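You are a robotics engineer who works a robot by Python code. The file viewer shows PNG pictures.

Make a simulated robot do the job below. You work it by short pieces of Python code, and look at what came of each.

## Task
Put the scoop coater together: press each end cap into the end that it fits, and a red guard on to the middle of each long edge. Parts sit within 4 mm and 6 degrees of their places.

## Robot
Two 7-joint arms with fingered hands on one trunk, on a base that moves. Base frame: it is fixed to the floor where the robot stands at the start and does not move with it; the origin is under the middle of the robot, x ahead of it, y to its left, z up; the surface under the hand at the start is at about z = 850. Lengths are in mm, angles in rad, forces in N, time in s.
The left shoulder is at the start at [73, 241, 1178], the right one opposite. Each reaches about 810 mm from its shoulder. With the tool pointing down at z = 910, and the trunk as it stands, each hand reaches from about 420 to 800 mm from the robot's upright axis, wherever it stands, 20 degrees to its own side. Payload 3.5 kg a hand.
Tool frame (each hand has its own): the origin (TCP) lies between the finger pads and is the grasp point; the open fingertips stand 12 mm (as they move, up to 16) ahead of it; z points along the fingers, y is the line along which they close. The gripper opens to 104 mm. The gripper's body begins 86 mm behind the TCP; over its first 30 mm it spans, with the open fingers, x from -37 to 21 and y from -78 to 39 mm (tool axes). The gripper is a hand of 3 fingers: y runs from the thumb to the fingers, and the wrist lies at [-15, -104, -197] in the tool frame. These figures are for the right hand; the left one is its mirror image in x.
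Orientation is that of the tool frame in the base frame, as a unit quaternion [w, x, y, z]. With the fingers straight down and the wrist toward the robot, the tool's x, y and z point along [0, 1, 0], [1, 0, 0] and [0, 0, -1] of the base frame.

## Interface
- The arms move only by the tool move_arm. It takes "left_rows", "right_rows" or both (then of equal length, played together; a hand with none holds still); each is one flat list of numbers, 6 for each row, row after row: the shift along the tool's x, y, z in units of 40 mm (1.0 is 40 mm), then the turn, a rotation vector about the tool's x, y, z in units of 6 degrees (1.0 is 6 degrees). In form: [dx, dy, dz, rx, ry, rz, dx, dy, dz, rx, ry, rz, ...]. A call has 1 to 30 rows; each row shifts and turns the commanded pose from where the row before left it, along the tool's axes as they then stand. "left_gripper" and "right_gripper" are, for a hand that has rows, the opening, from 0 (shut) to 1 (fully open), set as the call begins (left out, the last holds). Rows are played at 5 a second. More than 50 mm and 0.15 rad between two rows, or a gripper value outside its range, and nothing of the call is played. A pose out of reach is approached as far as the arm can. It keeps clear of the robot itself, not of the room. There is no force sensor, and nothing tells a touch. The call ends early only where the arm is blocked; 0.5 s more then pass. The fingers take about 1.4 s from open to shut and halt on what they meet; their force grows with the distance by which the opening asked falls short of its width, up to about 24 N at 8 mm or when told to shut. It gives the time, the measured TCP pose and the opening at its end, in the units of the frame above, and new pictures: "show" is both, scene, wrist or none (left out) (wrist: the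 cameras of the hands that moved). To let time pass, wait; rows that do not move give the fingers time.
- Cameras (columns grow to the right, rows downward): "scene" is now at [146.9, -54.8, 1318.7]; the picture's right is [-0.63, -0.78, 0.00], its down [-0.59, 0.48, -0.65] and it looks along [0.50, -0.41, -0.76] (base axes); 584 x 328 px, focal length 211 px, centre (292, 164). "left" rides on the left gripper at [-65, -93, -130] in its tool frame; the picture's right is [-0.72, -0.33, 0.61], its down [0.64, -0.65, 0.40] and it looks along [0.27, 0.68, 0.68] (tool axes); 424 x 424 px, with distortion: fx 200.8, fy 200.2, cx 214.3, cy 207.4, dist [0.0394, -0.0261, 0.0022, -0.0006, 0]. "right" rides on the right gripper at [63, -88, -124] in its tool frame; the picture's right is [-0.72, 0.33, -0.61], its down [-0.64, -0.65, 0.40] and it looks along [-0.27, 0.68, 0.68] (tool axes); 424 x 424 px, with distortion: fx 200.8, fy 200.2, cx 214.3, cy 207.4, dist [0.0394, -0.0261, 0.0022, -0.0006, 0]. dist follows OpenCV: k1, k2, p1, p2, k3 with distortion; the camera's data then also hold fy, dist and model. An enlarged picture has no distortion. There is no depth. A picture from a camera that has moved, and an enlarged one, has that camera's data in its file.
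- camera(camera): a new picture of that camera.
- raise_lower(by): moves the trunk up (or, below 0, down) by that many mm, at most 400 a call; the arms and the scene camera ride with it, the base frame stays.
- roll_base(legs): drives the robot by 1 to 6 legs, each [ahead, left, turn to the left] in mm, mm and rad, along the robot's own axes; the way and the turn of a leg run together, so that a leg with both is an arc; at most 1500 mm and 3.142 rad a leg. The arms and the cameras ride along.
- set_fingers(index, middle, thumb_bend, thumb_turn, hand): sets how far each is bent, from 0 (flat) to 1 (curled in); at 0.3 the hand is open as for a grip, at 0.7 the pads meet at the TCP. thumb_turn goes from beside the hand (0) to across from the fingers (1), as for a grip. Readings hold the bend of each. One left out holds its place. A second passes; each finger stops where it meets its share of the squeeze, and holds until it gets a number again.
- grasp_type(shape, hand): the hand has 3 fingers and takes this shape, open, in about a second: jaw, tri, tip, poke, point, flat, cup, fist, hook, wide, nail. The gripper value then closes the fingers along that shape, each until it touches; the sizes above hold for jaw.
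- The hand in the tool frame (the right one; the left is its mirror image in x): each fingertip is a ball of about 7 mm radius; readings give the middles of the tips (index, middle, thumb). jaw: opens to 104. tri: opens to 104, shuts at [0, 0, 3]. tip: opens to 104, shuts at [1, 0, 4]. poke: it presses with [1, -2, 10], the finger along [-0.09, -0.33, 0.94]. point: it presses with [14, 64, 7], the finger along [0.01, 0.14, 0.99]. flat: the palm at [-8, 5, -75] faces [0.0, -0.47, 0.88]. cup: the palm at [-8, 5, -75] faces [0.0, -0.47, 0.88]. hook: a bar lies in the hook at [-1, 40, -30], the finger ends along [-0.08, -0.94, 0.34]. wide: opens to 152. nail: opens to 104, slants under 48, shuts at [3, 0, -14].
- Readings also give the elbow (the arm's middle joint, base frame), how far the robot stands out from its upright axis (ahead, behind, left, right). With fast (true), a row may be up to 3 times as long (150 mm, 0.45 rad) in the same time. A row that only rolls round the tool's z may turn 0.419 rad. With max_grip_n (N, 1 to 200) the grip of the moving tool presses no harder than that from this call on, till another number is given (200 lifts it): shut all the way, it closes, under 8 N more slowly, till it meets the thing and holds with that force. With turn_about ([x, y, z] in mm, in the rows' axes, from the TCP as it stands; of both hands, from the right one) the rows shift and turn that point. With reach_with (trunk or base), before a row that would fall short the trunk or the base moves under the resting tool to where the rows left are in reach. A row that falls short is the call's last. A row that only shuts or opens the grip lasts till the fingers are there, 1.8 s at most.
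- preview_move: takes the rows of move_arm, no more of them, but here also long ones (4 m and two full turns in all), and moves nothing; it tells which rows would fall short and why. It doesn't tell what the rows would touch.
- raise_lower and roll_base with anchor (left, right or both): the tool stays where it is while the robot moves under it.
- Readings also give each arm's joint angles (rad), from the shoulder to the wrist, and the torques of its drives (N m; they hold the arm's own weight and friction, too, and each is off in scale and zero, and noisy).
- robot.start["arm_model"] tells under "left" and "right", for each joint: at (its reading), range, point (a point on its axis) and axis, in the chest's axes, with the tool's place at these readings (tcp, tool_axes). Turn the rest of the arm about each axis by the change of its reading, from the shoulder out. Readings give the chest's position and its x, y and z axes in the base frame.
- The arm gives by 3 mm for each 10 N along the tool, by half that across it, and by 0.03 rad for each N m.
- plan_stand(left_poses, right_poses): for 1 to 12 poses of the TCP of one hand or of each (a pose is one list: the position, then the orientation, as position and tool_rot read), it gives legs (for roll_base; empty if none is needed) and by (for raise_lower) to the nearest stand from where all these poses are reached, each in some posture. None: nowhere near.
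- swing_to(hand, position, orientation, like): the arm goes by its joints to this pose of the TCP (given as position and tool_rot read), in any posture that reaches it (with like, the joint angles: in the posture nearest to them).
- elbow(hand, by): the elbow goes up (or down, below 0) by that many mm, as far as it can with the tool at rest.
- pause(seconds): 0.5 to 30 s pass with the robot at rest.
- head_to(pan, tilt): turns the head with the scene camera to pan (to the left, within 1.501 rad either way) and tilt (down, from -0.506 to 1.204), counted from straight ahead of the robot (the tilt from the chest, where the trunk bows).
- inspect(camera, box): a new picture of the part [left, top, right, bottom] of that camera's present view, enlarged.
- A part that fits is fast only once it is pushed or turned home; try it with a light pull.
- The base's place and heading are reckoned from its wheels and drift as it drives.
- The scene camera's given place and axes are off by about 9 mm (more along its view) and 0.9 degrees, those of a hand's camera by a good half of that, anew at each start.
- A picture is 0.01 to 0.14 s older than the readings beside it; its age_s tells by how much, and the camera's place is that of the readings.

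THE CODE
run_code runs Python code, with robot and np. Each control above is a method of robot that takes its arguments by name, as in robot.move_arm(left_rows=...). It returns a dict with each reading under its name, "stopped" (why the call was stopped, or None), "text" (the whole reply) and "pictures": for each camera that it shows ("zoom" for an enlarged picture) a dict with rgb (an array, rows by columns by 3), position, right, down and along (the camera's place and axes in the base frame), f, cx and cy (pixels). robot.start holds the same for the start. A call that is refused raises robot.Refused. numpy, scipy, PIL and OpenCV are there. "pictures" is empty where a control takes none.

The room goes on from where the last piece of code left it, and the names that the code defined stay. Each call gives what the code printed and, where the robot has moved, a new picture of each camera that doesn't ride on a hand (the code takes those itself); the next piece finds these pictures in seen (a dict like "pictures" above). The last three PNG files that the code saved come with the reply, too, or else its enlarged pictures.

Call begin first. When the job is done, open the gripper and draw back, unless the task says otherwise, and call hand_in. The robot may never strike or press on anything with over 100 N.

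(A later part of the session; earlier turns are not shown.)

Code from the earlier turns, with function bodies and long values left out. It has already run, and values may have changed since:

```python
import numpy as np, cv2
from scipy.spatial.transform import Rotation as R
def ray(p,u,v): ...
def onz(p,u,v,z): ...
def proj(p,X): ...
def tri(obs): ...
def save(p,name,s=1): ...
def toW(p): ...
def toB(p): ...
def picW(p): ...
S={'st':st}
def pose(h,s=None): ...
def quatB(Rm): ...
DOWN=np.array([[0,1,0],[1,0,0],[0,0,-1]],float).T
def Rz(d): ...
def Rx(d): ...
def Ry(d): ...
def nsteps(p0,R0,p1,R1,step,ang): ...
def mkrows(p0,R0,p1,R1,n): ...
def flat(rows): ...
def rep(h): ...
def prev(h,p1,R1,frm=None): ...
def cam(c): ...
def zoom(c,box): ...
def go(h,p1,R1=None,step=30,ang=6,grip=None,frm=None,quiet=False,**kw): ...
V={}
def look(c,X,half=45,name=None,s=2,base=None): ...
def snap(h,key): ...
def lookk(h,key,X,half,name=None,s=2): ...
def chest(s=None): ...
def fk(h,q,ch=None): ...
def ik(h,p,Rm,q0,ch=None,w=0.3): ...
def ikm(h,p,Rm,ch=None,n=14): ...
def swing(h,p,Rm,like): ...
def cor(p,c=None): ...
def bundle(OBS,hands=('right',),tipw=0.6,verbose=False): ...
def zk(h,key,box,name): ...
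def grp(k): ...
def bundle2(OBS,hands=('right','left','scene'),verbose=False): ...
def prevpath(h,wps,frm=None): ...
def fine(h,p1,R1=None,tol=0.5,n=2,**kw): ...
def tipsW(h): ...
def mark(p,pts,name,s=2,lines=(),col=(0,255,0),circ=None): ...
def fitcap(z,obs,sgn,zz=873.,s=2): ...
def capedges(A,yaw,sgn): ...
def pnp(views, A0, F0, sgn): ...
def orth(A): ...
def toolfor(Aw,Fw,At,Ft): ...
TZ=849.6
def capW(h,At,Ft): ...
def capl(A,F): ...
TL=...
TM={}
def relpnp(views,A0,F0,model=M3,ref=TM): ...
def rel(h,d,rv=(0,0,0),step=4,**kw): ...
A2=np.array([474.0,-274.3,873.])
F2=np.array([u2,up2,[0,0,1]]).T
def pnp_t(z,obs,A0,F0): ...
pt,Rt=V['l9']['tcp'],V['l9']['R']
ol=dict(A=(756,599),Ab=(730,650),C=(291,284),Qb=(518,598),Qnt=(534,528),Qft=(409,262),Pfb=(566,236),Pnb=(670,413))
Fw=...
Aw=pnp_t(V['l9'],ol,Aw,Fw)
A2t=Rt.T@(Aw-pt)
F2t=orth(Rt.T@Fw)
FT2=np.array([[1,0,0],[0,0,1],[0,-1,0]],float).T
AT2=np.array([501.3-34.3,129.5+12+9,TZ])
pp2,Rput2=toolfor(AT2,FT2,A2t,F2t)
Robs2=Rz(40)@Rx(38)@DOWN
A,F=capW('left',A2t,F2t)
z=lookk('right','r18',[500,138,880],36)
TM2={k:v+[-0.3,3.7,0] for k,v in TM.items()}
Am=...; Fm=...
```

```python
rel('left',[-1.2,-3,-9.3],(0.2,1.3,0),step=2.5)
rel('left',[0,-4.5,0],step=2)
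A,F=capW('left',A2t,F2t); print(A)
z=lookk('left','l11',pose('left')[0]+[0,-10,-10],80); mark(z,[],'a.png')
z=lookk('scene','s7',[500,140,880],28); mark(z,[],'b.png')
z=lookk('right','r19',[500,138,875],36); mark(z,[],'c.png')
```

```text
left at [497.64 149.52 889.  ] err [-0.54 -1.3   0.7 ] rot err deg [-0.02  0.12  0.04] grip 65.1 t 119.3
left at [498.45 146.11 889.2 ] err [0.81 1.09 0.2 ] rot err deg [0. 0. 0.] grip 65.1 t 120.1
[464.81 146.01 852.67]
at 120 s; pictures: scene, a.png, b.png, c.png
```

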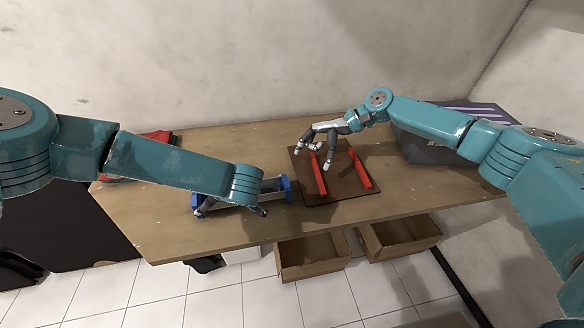

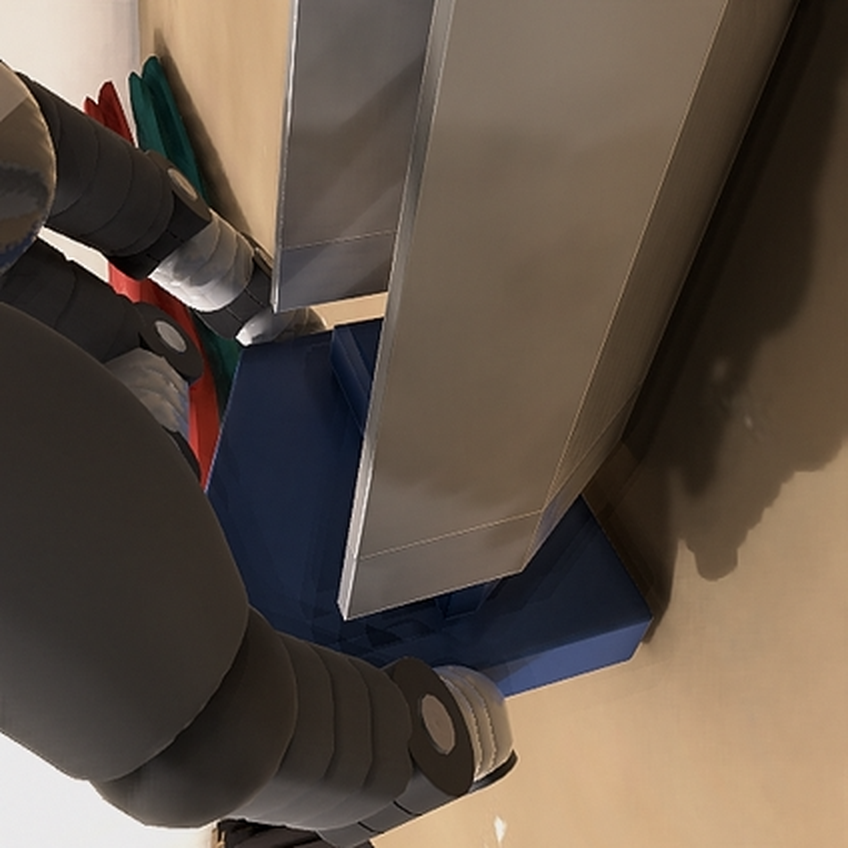

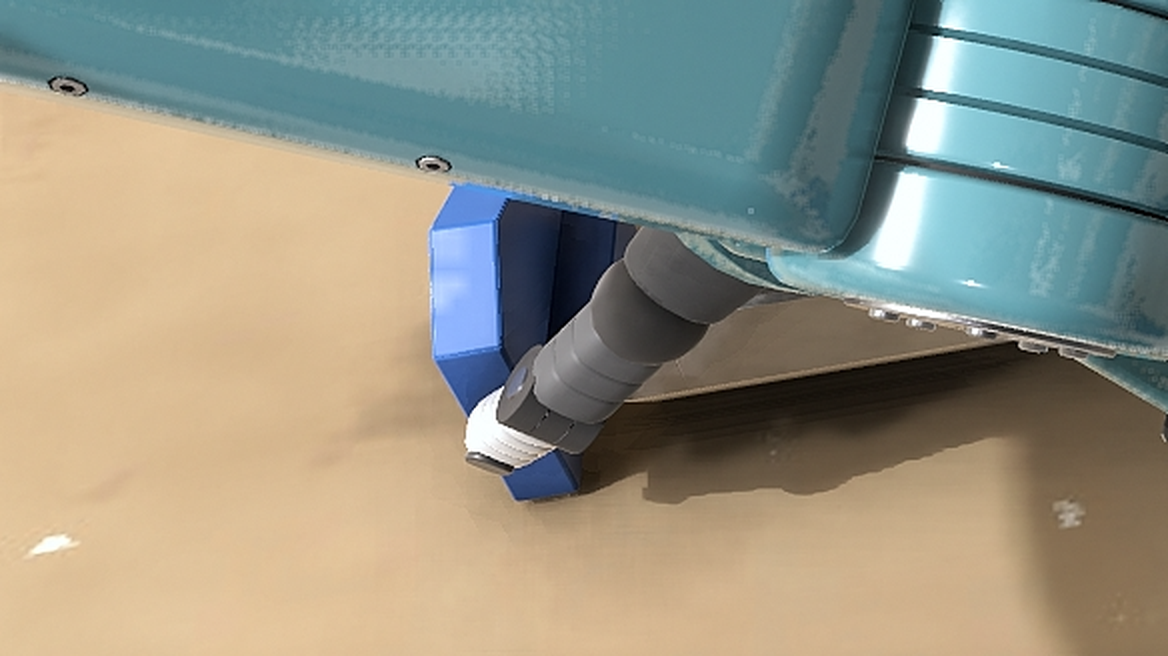

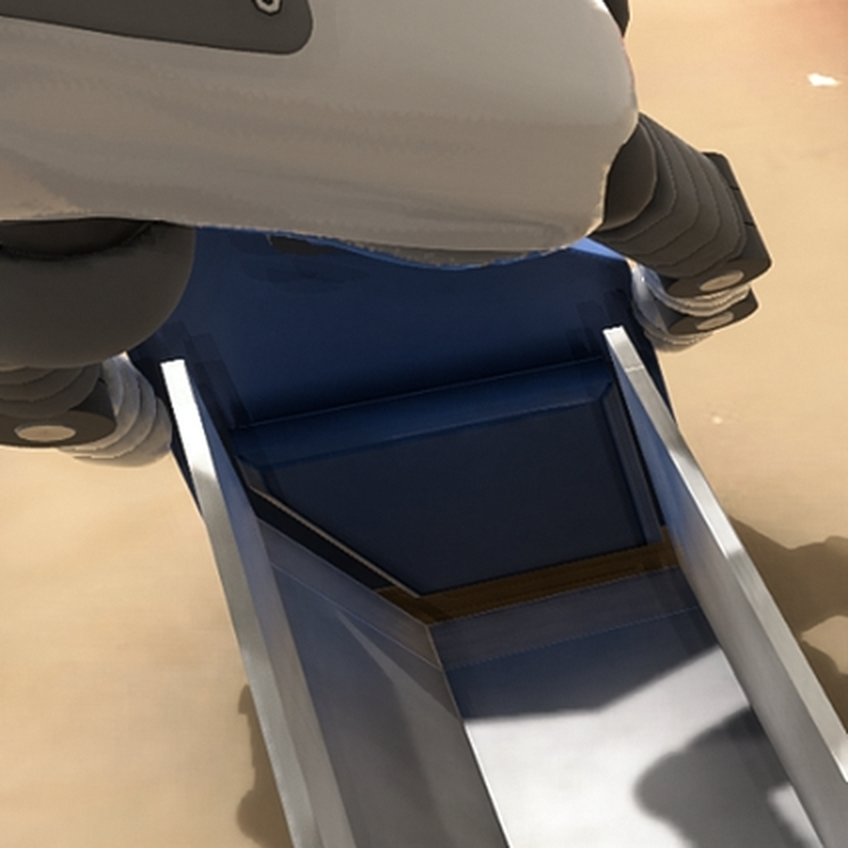

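```python
Am,Fm=relpnp([(V['l11'],dict(LNo=(347,620),LNi=(338,603),LKo=(523,571),LFi=(277,312),LFo=(272,304),A=(652,618),Ab=(629,660),C=(241,347),Qb=(442,614),Qft=(346,324))),
 (V['s7'],dict(LKo=(622,402),A=(578,491),Ab=(516,501),D=(497,222),Db=(429,232),E=(501,348),Eb=(433,359))),
 (V['r19'],dict(LNo=(161,362),LNi=(183,359),LFi=(603,330),LFo=(622,327),LSi=(429,625),LFFi=(679,565),LKi=(256,517),Qb=(233,429),Qfb=(604,355),Qft=(600,398),Pnb=(424,597),Pfb=(644,545),Qnt=(268,466)))],A,F,ref=TM2)
print(Am,Am+Fm@[34.3,0,0],Am+Fm@[34.3,17,12],np.degrees(R.from_matrix(Fm@FT2.T).as_rotvec()))
```

```text
rms 0.3841873918806968 shift [ 1.83 -1.39 -0.73] rot [ 0.46 -0.6   0.32] cams [[ 1.17 -0.87  0.7   0.2   0.14 -0.28]
 [-0.17 -0.31  0.12 -0.02 -0.02  0.18]
 [-0.1  -0.3   0.53  0.34 -0.05  0.  ]]
[466.63 144.62 851.94] [500.93 144.73 851.49] [501.19 132.66 868.44] [0.25 0.76 0.18]
at 120 s; pictures: none, as the robot has not moved
```

```python
rel('left',[0,-1,-1.6],(0,-0.3,0),step=2)
rel('left',[0,-10,0],step=1.25)
A,F=capW('left',A2t,F2t); print(A)
TL2=[(TM2[a],TM2[b]) for a,b in(('RNo','LNo'),('RFo','LFo'),('RNo','RKo'),('LFi','LFFi'),('LFFi','LSi'),('LNo','LKo'))]
z=lookk('left','l12',pose('left')[0]+[0,-10,-10],80); mark(z,[],'a.png')
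z=lookk('scene','s8',[500,140,880],28); mark(z,[],'b.png',lines=TL2)
z=lookk('right','r20',[500,138,875],36); mark(z,[],'c.png',lines=TL2)
```

```text
left at [498.02 144.65 887.5 ] err [-0.43 -0.46 -0.1 ] rot err deg [-0.16 -0.09  0.04] grip 65.1 t 120.7
left at [496.83 133.66 887.5 ] err [-1.18 -0.99  0.  ] rot err deg [0. 0. 0.] grip 65.1 t 122.7
[463.43 133.44 850.75]
at 123 s; pictures: scene, a.png, b.png, c.png
```

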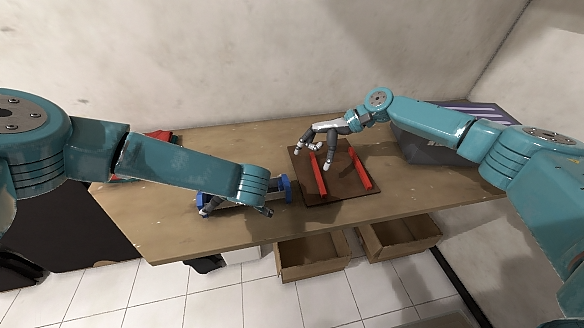

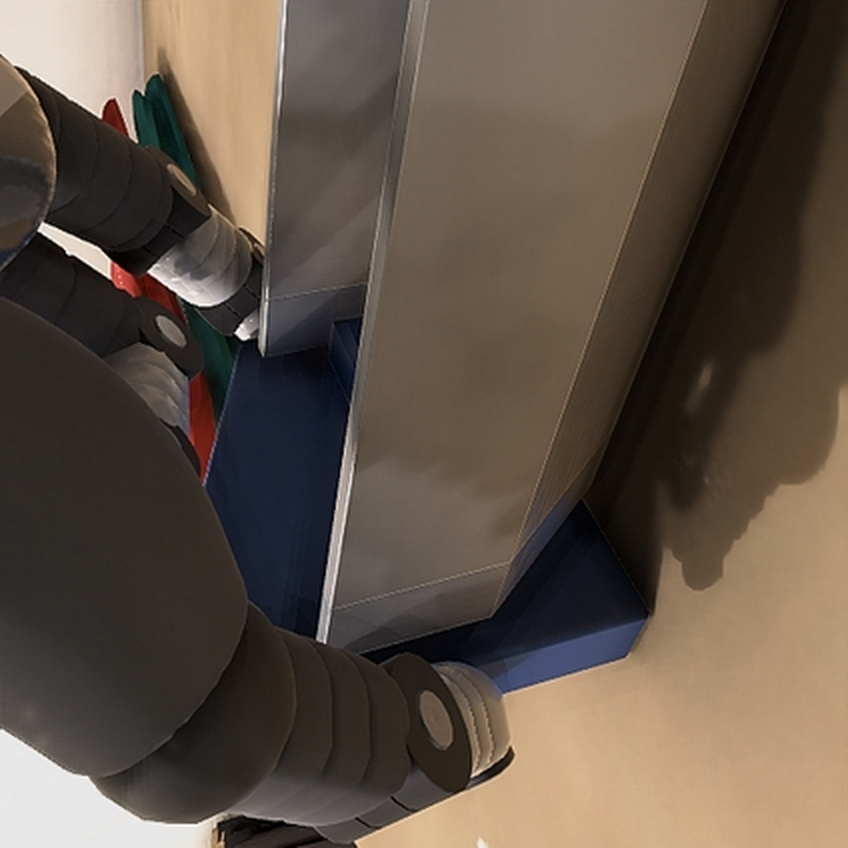

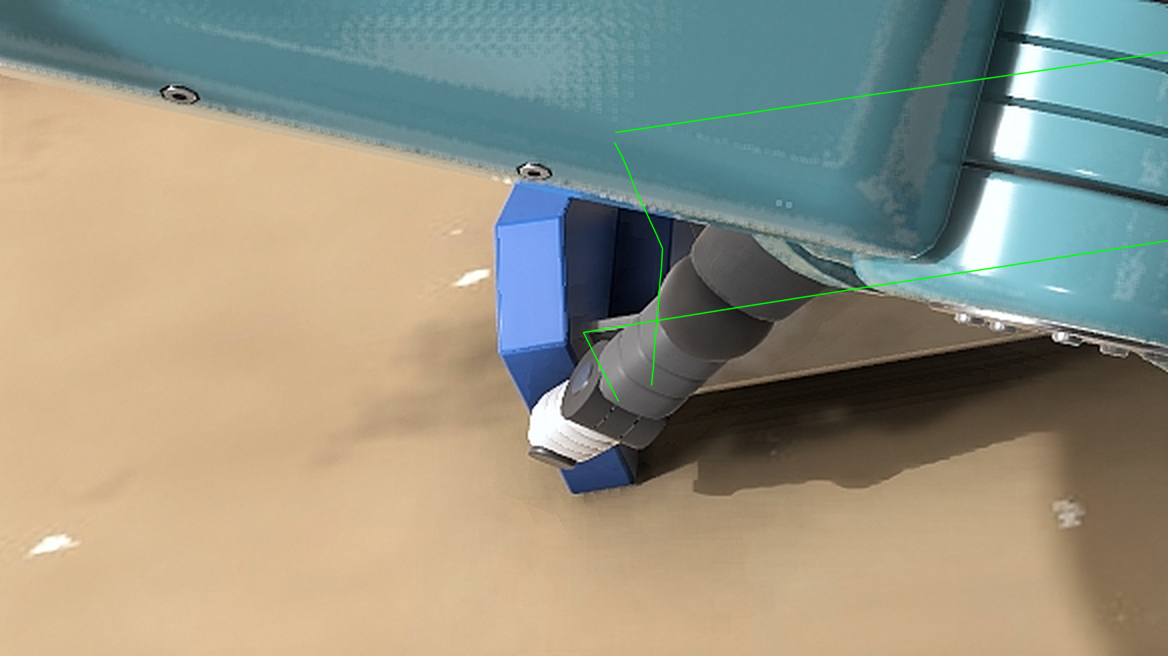

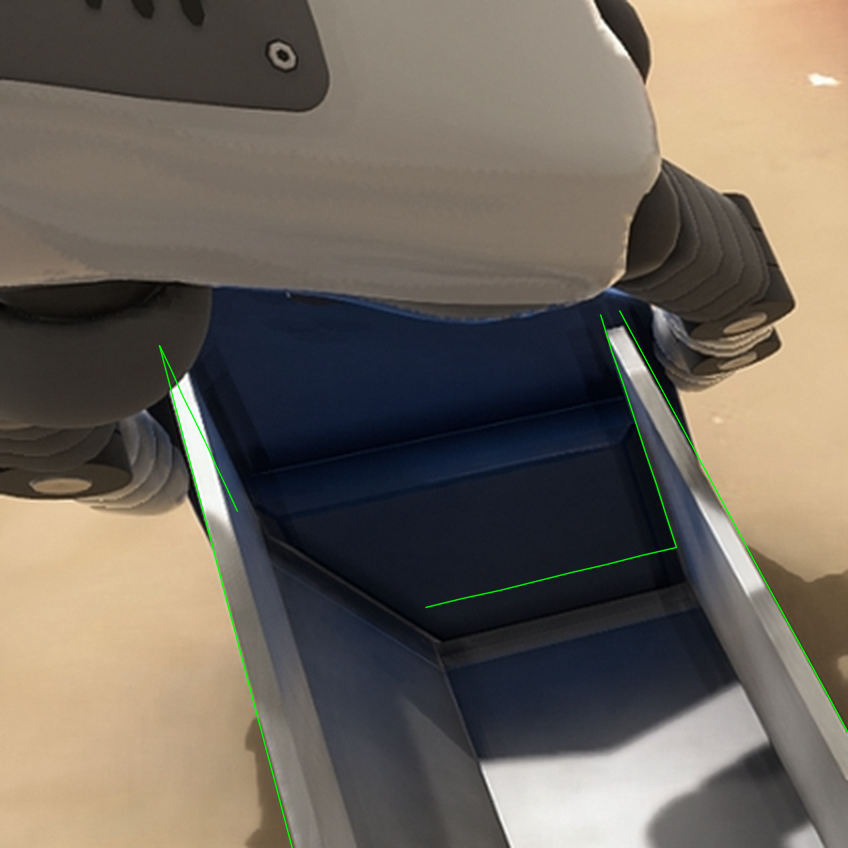

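```python
rel('left',[0,-3.5,0],step=1.0)
z=lookk('right','r20',[500,138,875],36); mark(z,[],'a.png',lines=TL2)
S['st']=robot.move_arm(left_rows=[0]*6,left_gripper=0.82); rep('left')
rel('left',[0,-6,70],step=10)
go('left',[520,205,985],DOWN,step=25); rep('left')
z=lookk('left','l13',[500,130,880],55,'b.png')
z=lookk('scene','s9',[500,28,880],34,'c.png')
```

```text
left at [497.73 131.11 886.5 ] err [ 0.9   0.94 -1.  ] rot err deg [0. 0. 0.] grip 65.1 t 123.8
left p [497.66 130.98 886.5 ] x [-0.    0.72  0.7 ] y [1. 0. 0.] z [ 0.    0.7  -0.72] grip 86.6 j [1.792, 0.079, -2.131, 1.717, 0.937, -1.768, 1.473] el [ 374.  242. 1187.] stopped None
left at [498.18 125.22 956.6 ] err [0.52 0.24 0.1 ] rot err deg [0. 0. 0.] grip 86.6 t 127.3
left at [519.68 205.37 985.4 ] err [-0.32  0.37  0.4 ] rot err deg [ 0.32  0.04 -0.05] grip 86.6 t 129.4
left p [519.68 205.37 985.4 ] x [0.   1.   0.01] y [ 1. -0. -0.] z [-0.    0.01 -1.  ] grip 86.6 j [1.972, 0.899, -1.854, 2.086, 1.033, -1.21, 1.321] el [ 278.  461. 1221.] stopped None
at 129 s; pictures: scene, a.png, b.png, c.png
```

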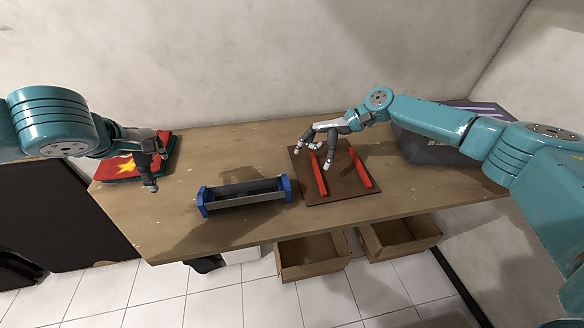

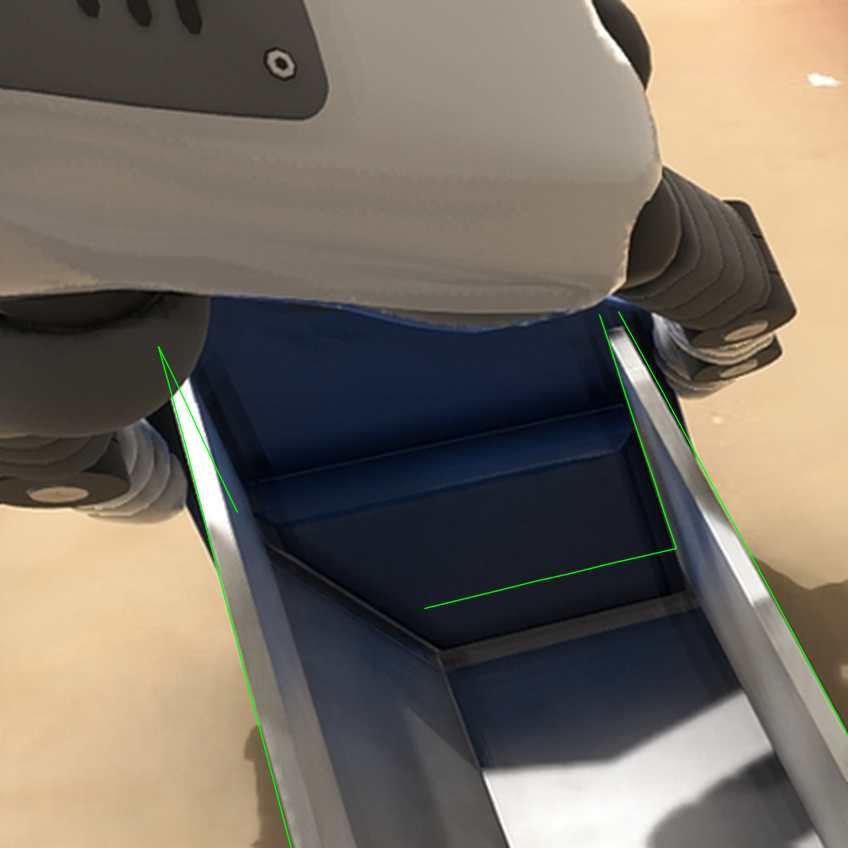

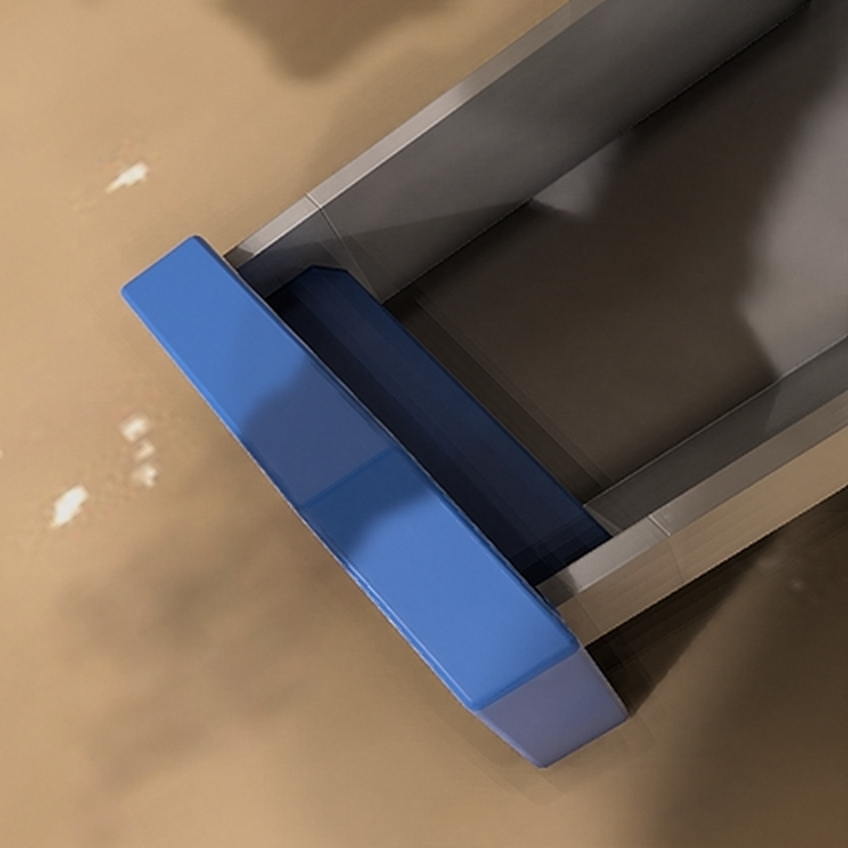

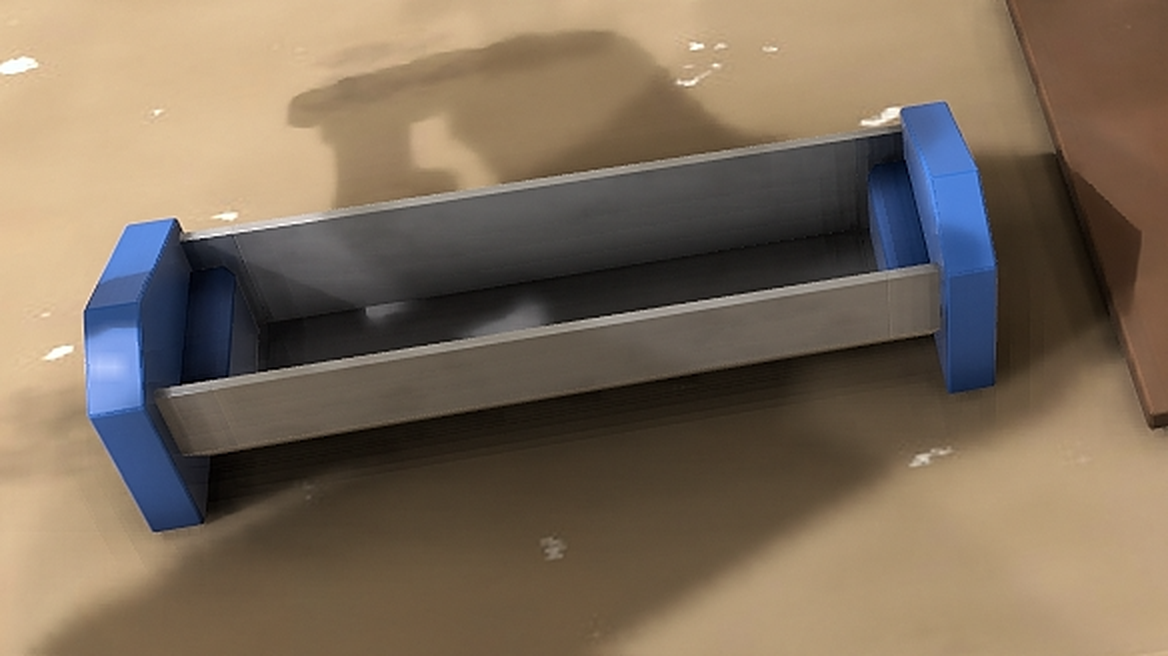

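```python
def go2(pl,Rl,pr,Rr_,step=20,ang=6,quiet=False,**kw):
    a=pose('left'); b=pose('right'); pl=np.array(pl,float); pr=np.array(pr,float)
    n=max(nsteps(*a,pl,Rl,step,ang),nsteps(*b,pr,Rr_,step,ang))
    S['st']=robot.move_arm(left_rows=flat(mkrows(*a,pl,Rl,n)),right_rows=flat(mkrows(*b,pr,Rr_,n)),**kw)
    if not quiet: print('L',pose('left')[0],'R',pose('right')[0],S['st']['stopped'])
def rel2(dl,dr,step=1.0,**kw):
    a=pose('left'); b=pose('right'); go2(a[0]+dl,a[1],b[0]+dr,b[1],step=step,**kw)
q=cor(V['s9']); print('Eb left',onz(q,89/2,418/2,TZ+55.2),'Eb right',onz(q,998/2,268/2,TZ+55.2))
q=cor(V['l13']); print('left cam Eb',onz(q,476/2,711/2,TZ+55.2),'Cb',onz(q,120/2,292/2,TZ+45.3))
RL=Rx(-45)@DOWN; RR=Rx(45)@DOWN
go2([503,190,950],RL,[503,-135,950],RR,step=20,left_gripper=0,right_gripper=0,max_grip_n=200)
S['st']=robot.move_arm(left_rows=[0]*6,right_rows=[0]*6,left_gripper=0,right_gripper=0)
print(S['st']['left_fingertips'],S['st']['right_fingertips'])
go2([503,165,900],RL,[503,-106,900],RR,step=12)
go2([503,163,872],RL,[503,-104,872],RR,step=7); rep('left'); rep('right'); print(tipsW('left'),tipsW('right'))
z=lookk('left','tmp',[503,145,875],65,'a.png')
z=lookk('right','tmp',[503,-86,875],65,'b.png')
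z=lookk('scene','s10',[500,28,880],38,'c.png')
```

```text
Eb left [465.38 142.56 904.8 ] Eb right [467.55 -86.65 904.8 ]
left cam Eb [464.79 143.53 904.8 ] Cb [533.9  143.92 894.9 ]
L [502.78 188.49 949.7 ] R [ 503.95 -134.72  951.  ] None
[[-1.0, 12.5, 4.8], [9.0, -3.9, -47.1], [-0.2, -20.2, 3.5]] [[0.6, 6.9, 5.7], [-8.9, -4.6, -47.3], [0.1, -14.3, 2.8]]
L [502.89 163.88 900.7 ] R [ 502.47 -106.12  900.4 ] None
L [502.47 165.42 871.  ] R [ 504.33 -103.44  872.9 ] None
left p [502.47 165.42 871.  ] x [ 0.    0.71 -0.7 ] y [ 1. -0.  0.] z [ 0.   -0.7  -0.71] grip 0.1 j [1.318, 1.107, -1.693, 1.927, 0.717, -0.258, 1.59] el [ 219.  502. 1116.] stopped None
right p [ 504.33 -103.44  872.9 ] x [0.   0.71 0.71] y [ 1. -0.  0.] z [ 0.    0.71 -0.71] grip 0.0 j [1.23, 0.965, -1.583, 1.957, 0.513, -0.424, 1.791] el [ 243. -472. 1086.] stopped None
[[495.96 162.1  873.58]
 [499.38 211.63 904.76]
 [505.   170.46 866.16]] [[ 492.64 -102.36  877.07]
 [ 502.31 -146.99  903.71]
 [ 510.92 -109.11  870.34]]
at 137 s; pictures: scene, a.png, b.png, c.png
```

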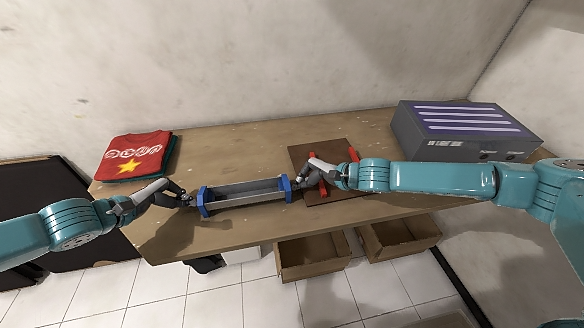

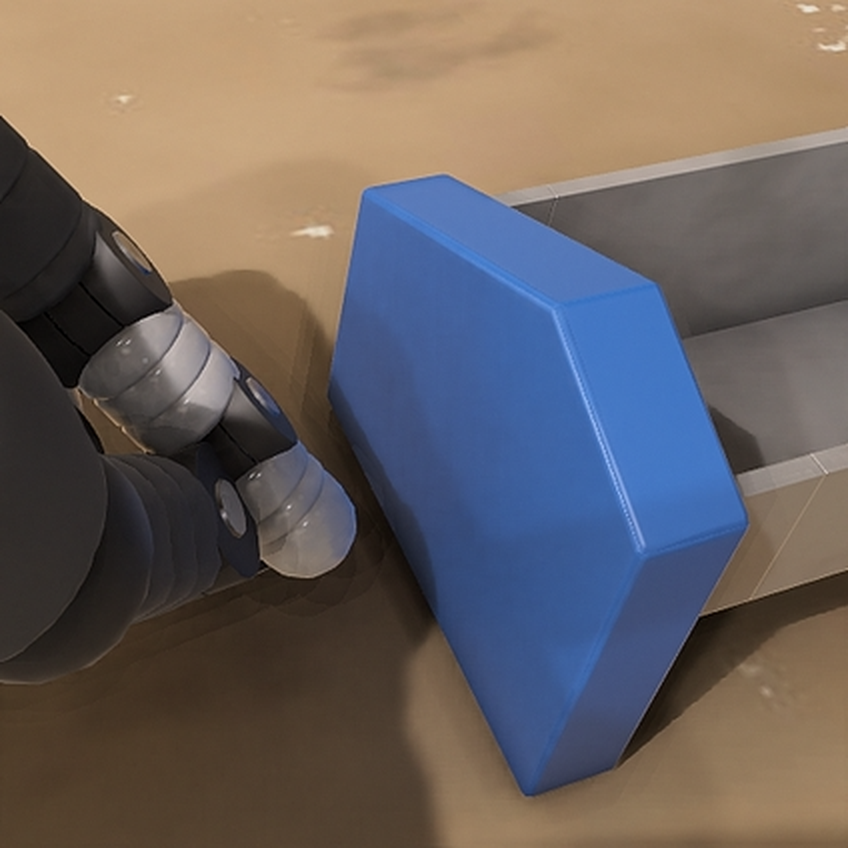

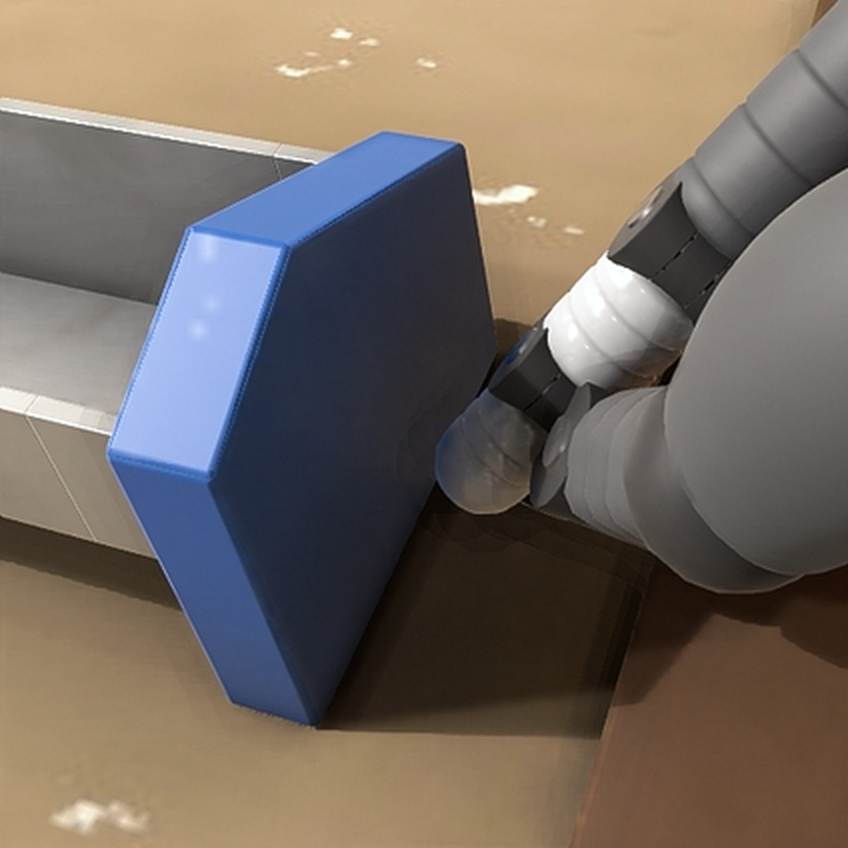

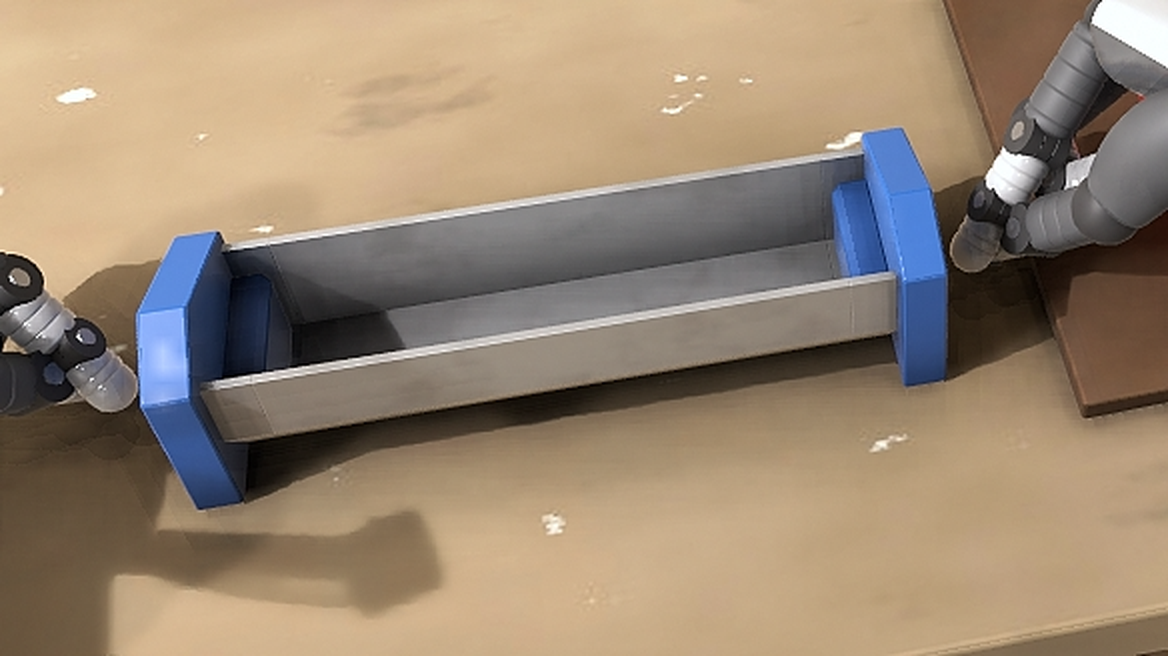

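```python
def jac(h):
    q=np.array(S['st'][h+'_joint angles']); t=np.array(S['st'][h+'_fingertips'][0]); p,Rm,_=fk(h,q); x=p+Rm@t; J=[]
    for i in range(7):
        d=np.zeros(7); d[i]=1e-4; p2,R2,_=fk(h,q+d); J.append((p2+R2@t-x)/1e-4/1000)
    return np.array(J)
def tq(h,n=1):
    return np.array(S['st'][h+'_joint torques'])
def force(h,t0):
    w=np.array([1,1,1,1.5,4,4,6.]); return np.linalg.lstsq(jac(h)*w[:,None],(tq(h)-t0)*w,rcond=None)[0]
rel2([8,-4,-4],[11,3,-6],step=3)
rel2([0,-5,0],[0,5,0],step=1.5)
T0={h:tq(h) for h in('left','right')}; P0={h:pose(h)[0] for h in('left','right')}
print(tipsW('left'),tipsW('right'))
z=lookk('left','tmp',[503,145,875],65,'a.png')
z=lookk('right','tmp',[503,-86,875],65,'b.png')
SB=[196,165,302,225]
z=zoom('scene',SB); save(z,'c.png',2); Z0=z
```

```text
L [510.33 161.22 869.1 ] R [ 514.11 -100.91  864.8 ] None
L [512.51 156.21 868.3 ] R [514.11 -95.11 865.8 ] None
[[508.2  153.59 869.74]
 [508.81 195.8  895.94]
 [513.55 162.18 863.25]] [[ 508.11  -92.27  867.35]
 [ 510.48 -134.97  892.26]
 [ 517.39 -100.5   860.57]]
at 142 s; pictures: scene, a.png, b.png, c.png
```

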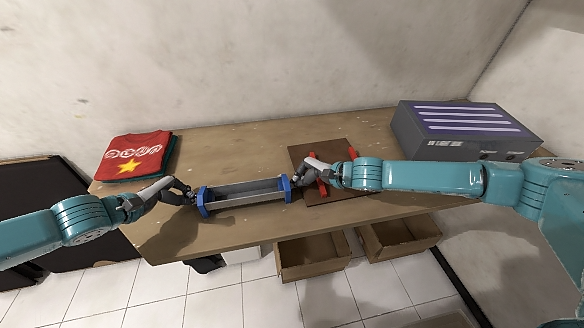

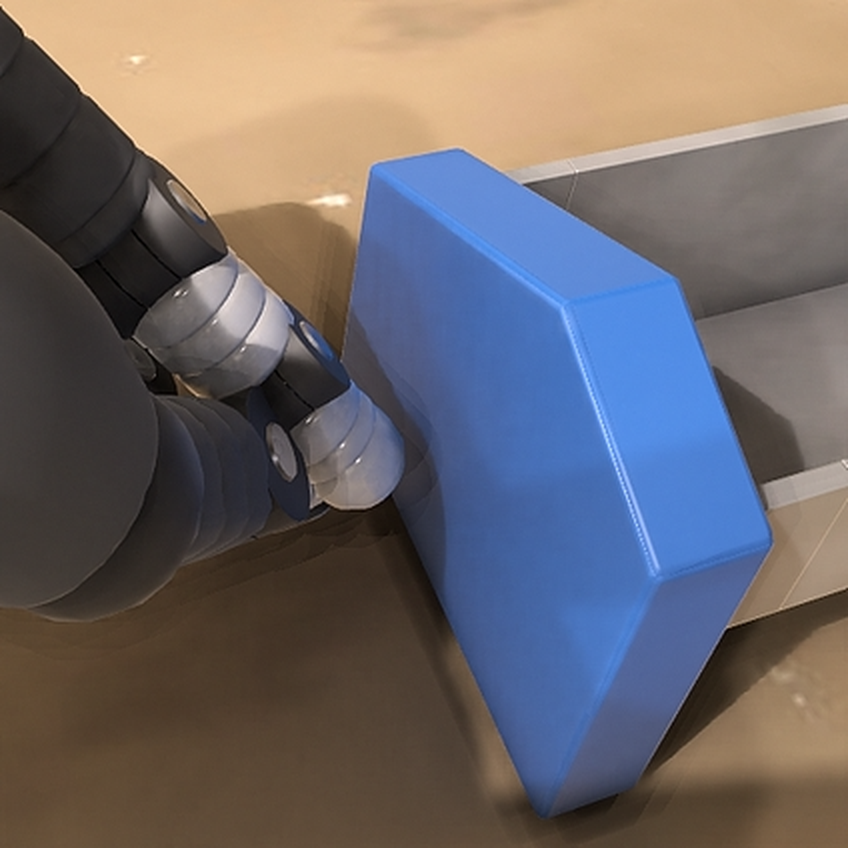

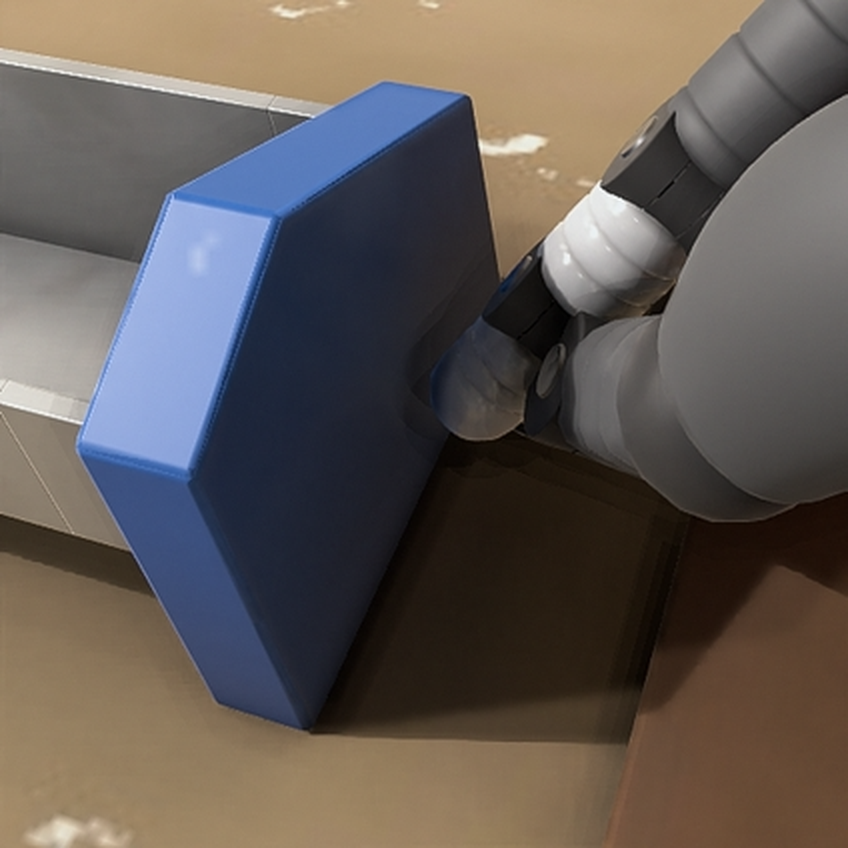

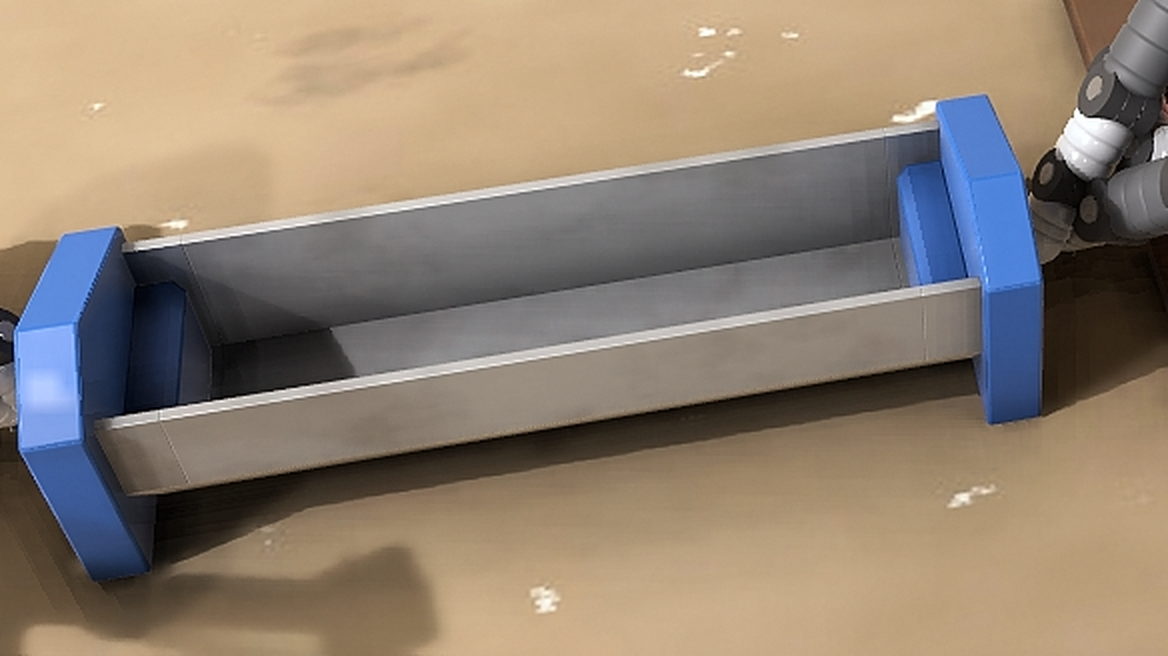

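```python
rel2([-3,0,0],[-3,0,2],step=2)
T0={h:tq(h) for h in('left','right')}; P0={h:pose(h)[0] for h in('left','right')}
print(tipsW('left')[0],tipsW('right')[0])
tot=0
def press(d):
    global tot
    rel2([0,-d,0],[0,d,0],step=1.0,quiet=True); tot+=d
    print('cmd',tot,'moved L',pose('left')[0]-P0['left'],'R',pose('right')[0]-P0['right'],'tips',tipsW('left')[0],tipsW('right')[0],'sep %.1f'%(tipsW('left')[0][1]-tipsW('right')[0][1]),'F',force('left',T0['left']).round(),force('right',T0['right']).round(),S['st']['stopped'])
for i in range(3): press(3)
z=lookk('left','tmp',[503,145,875],65,'a.png')
z=lookk('right','tmp',[503,-86,875],65,'b.png')
z=zoom('scene',SB); save(z,'c.png',2)
```

```text
L [508.12 156.38 867.3 ] R [511.93 -95.49 867.4 ] None
[503.81 153.76 868.76] [506.64 -92.86 869.6 ]
cmd 3 moved L [ 0.56 -1.3   0.4 ] R [0.32 2.67 1.7 ] tips [504.37 152.46 869.16] [506.94 -90.2  871.29] sep 242.7 F [ 2. -5. -1.] [-0.  3. -0.] None
cmd 6 moved L [ 0.59 -1.81  0.4 ] R [0.68 2.46 1.6 ] tips [504.41 151.92 869.14] [506.41 -90.32 870.67] sep 242.2 F [ 2. -9.  0.] [ 2.  9. -2.] None
cmd 9 moved L [-1.11 -2.79  0.  ] R [0.31 1.53 0.  ] tips [502.7  150.94 868.73] [506.05 -91.23 869.05] sep 242.2 F [ -1. -13.  -0.] [ 1. 15. -3.] None
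at 150 s; pictures: scene, a.png, b.png, c.png
```

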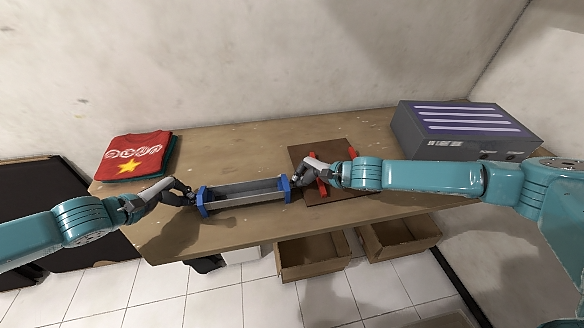

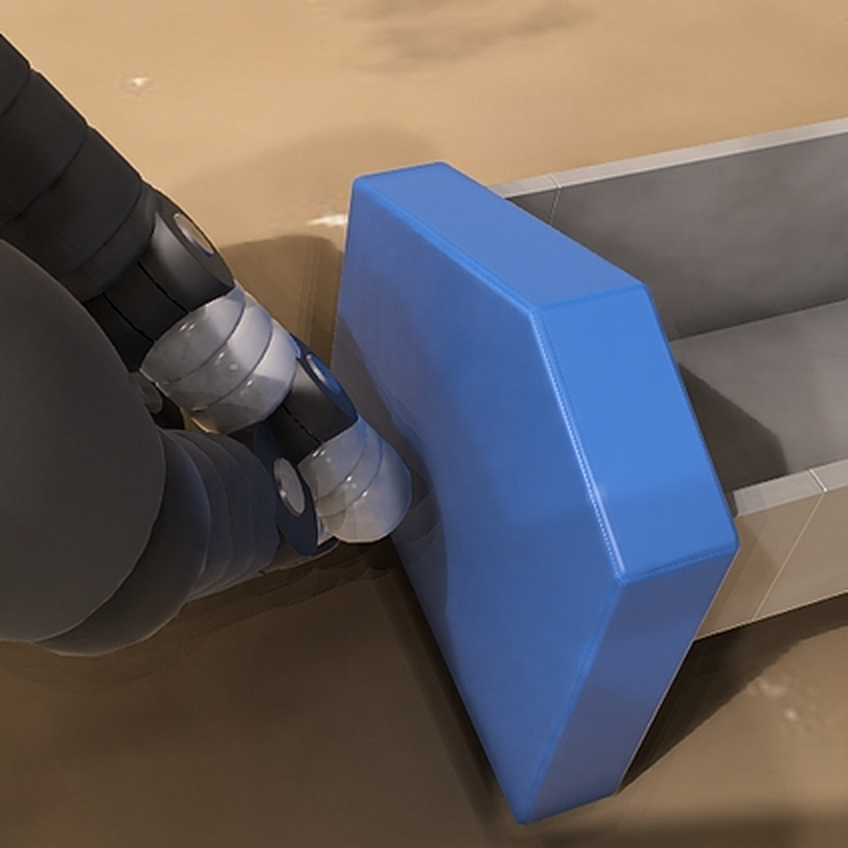

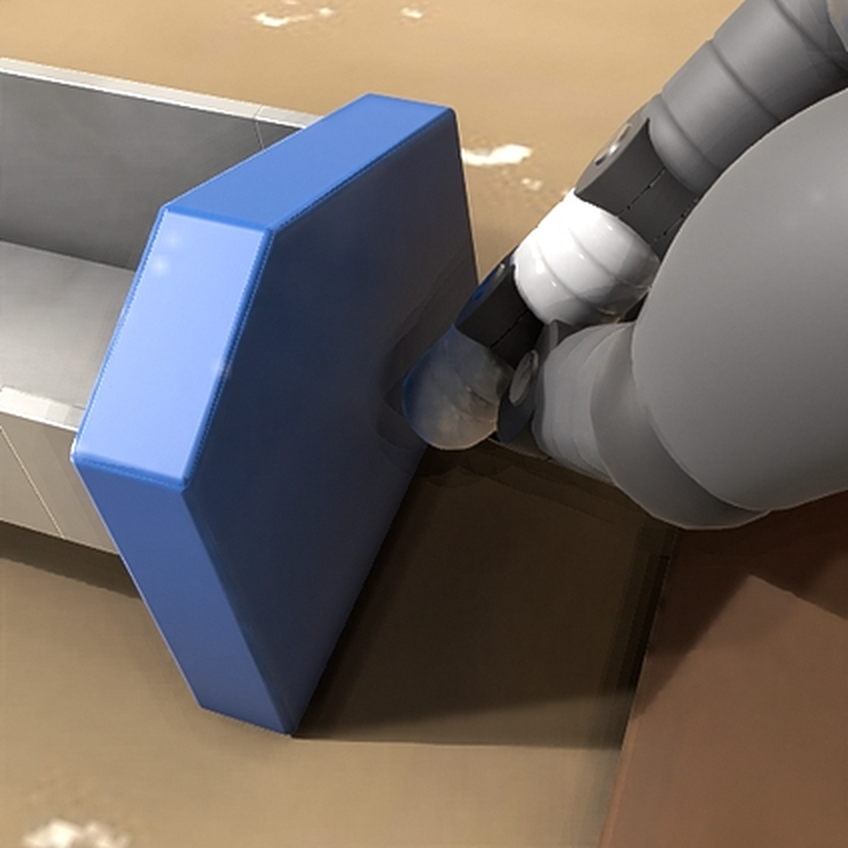

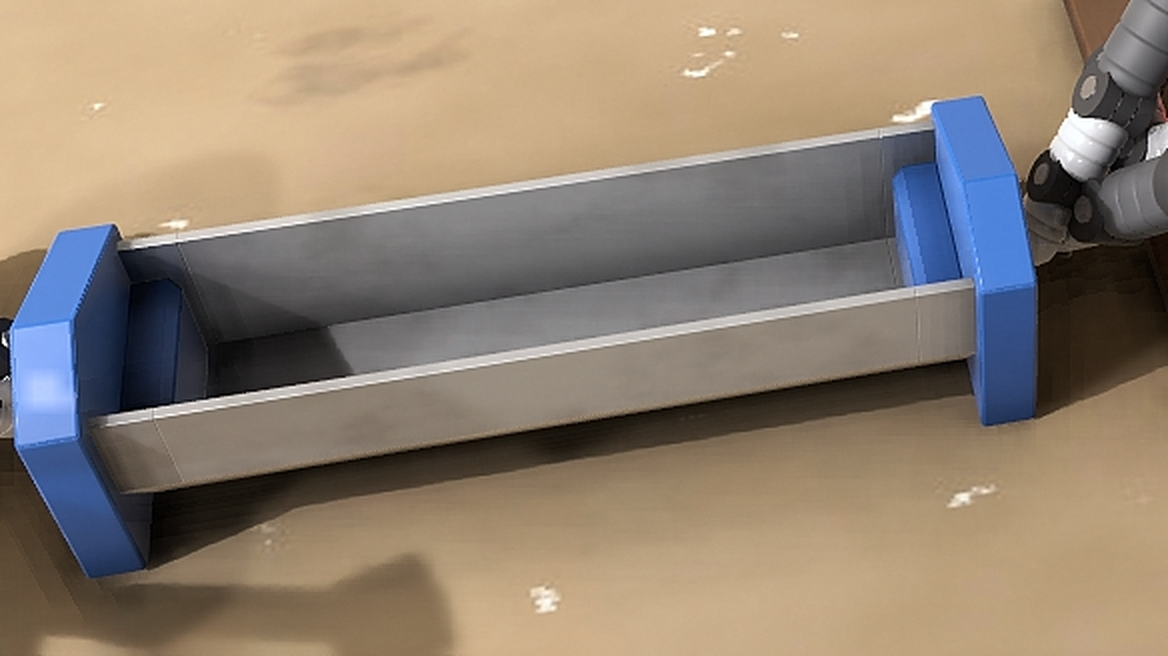

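```python
for i in range(4):
    press(3)
    if S['st']['stopped'] or max(abs(force(h,T0[h])[1]) for h in T0)>38: break
z=lookk('left','tmp',[503,145,875],65,'a.png')
z=lookk('right','tmp',[503,-86,875],65,'b.png')
z=zoom('scene',SB); save(z,'c.png',2)
```

```text
cmd 12 moved L [-0.61 -2.75 -0.1 ] R [2.45 1.28 0.6 ] tips [502.73 150.11 868.18] [508.09 -91.86 870.79] sep 242.0 F [ -0. -18.   1.] [-0. 20. -2.] None
cmd 15 moved L [ 2.18 -2.73  0.3 ] R [2.93 1.41 0.5 ] tips [505.54 150.11 868.56] [508.58 -91.72 870.68] sep 241.8 F [  0. -24.   0.] [-0. 23. -2.] None
cmd 18 moved L [ 3.77 -1.68 -1.3 ] R [2.94 1.   0.4 ] tips [506.83 150.94 866.59] [508.59 -92.11 870.56] sep 243.0 F [  2. -30.  -3.] [-3. 27. -2.] None
cmd 21 moved L [ 3.99 -1.72 -1.4 ] R [ 3.54  1.47 -0.5 ] tips [507.06 150.88 866.47] [507.19 -91.77 869.71] sep 242.6 F [ -1. -33.  -1.] [-3. 32. -1.] None
at 156 s; pictures: scene, a.png, b.png, c.png
```

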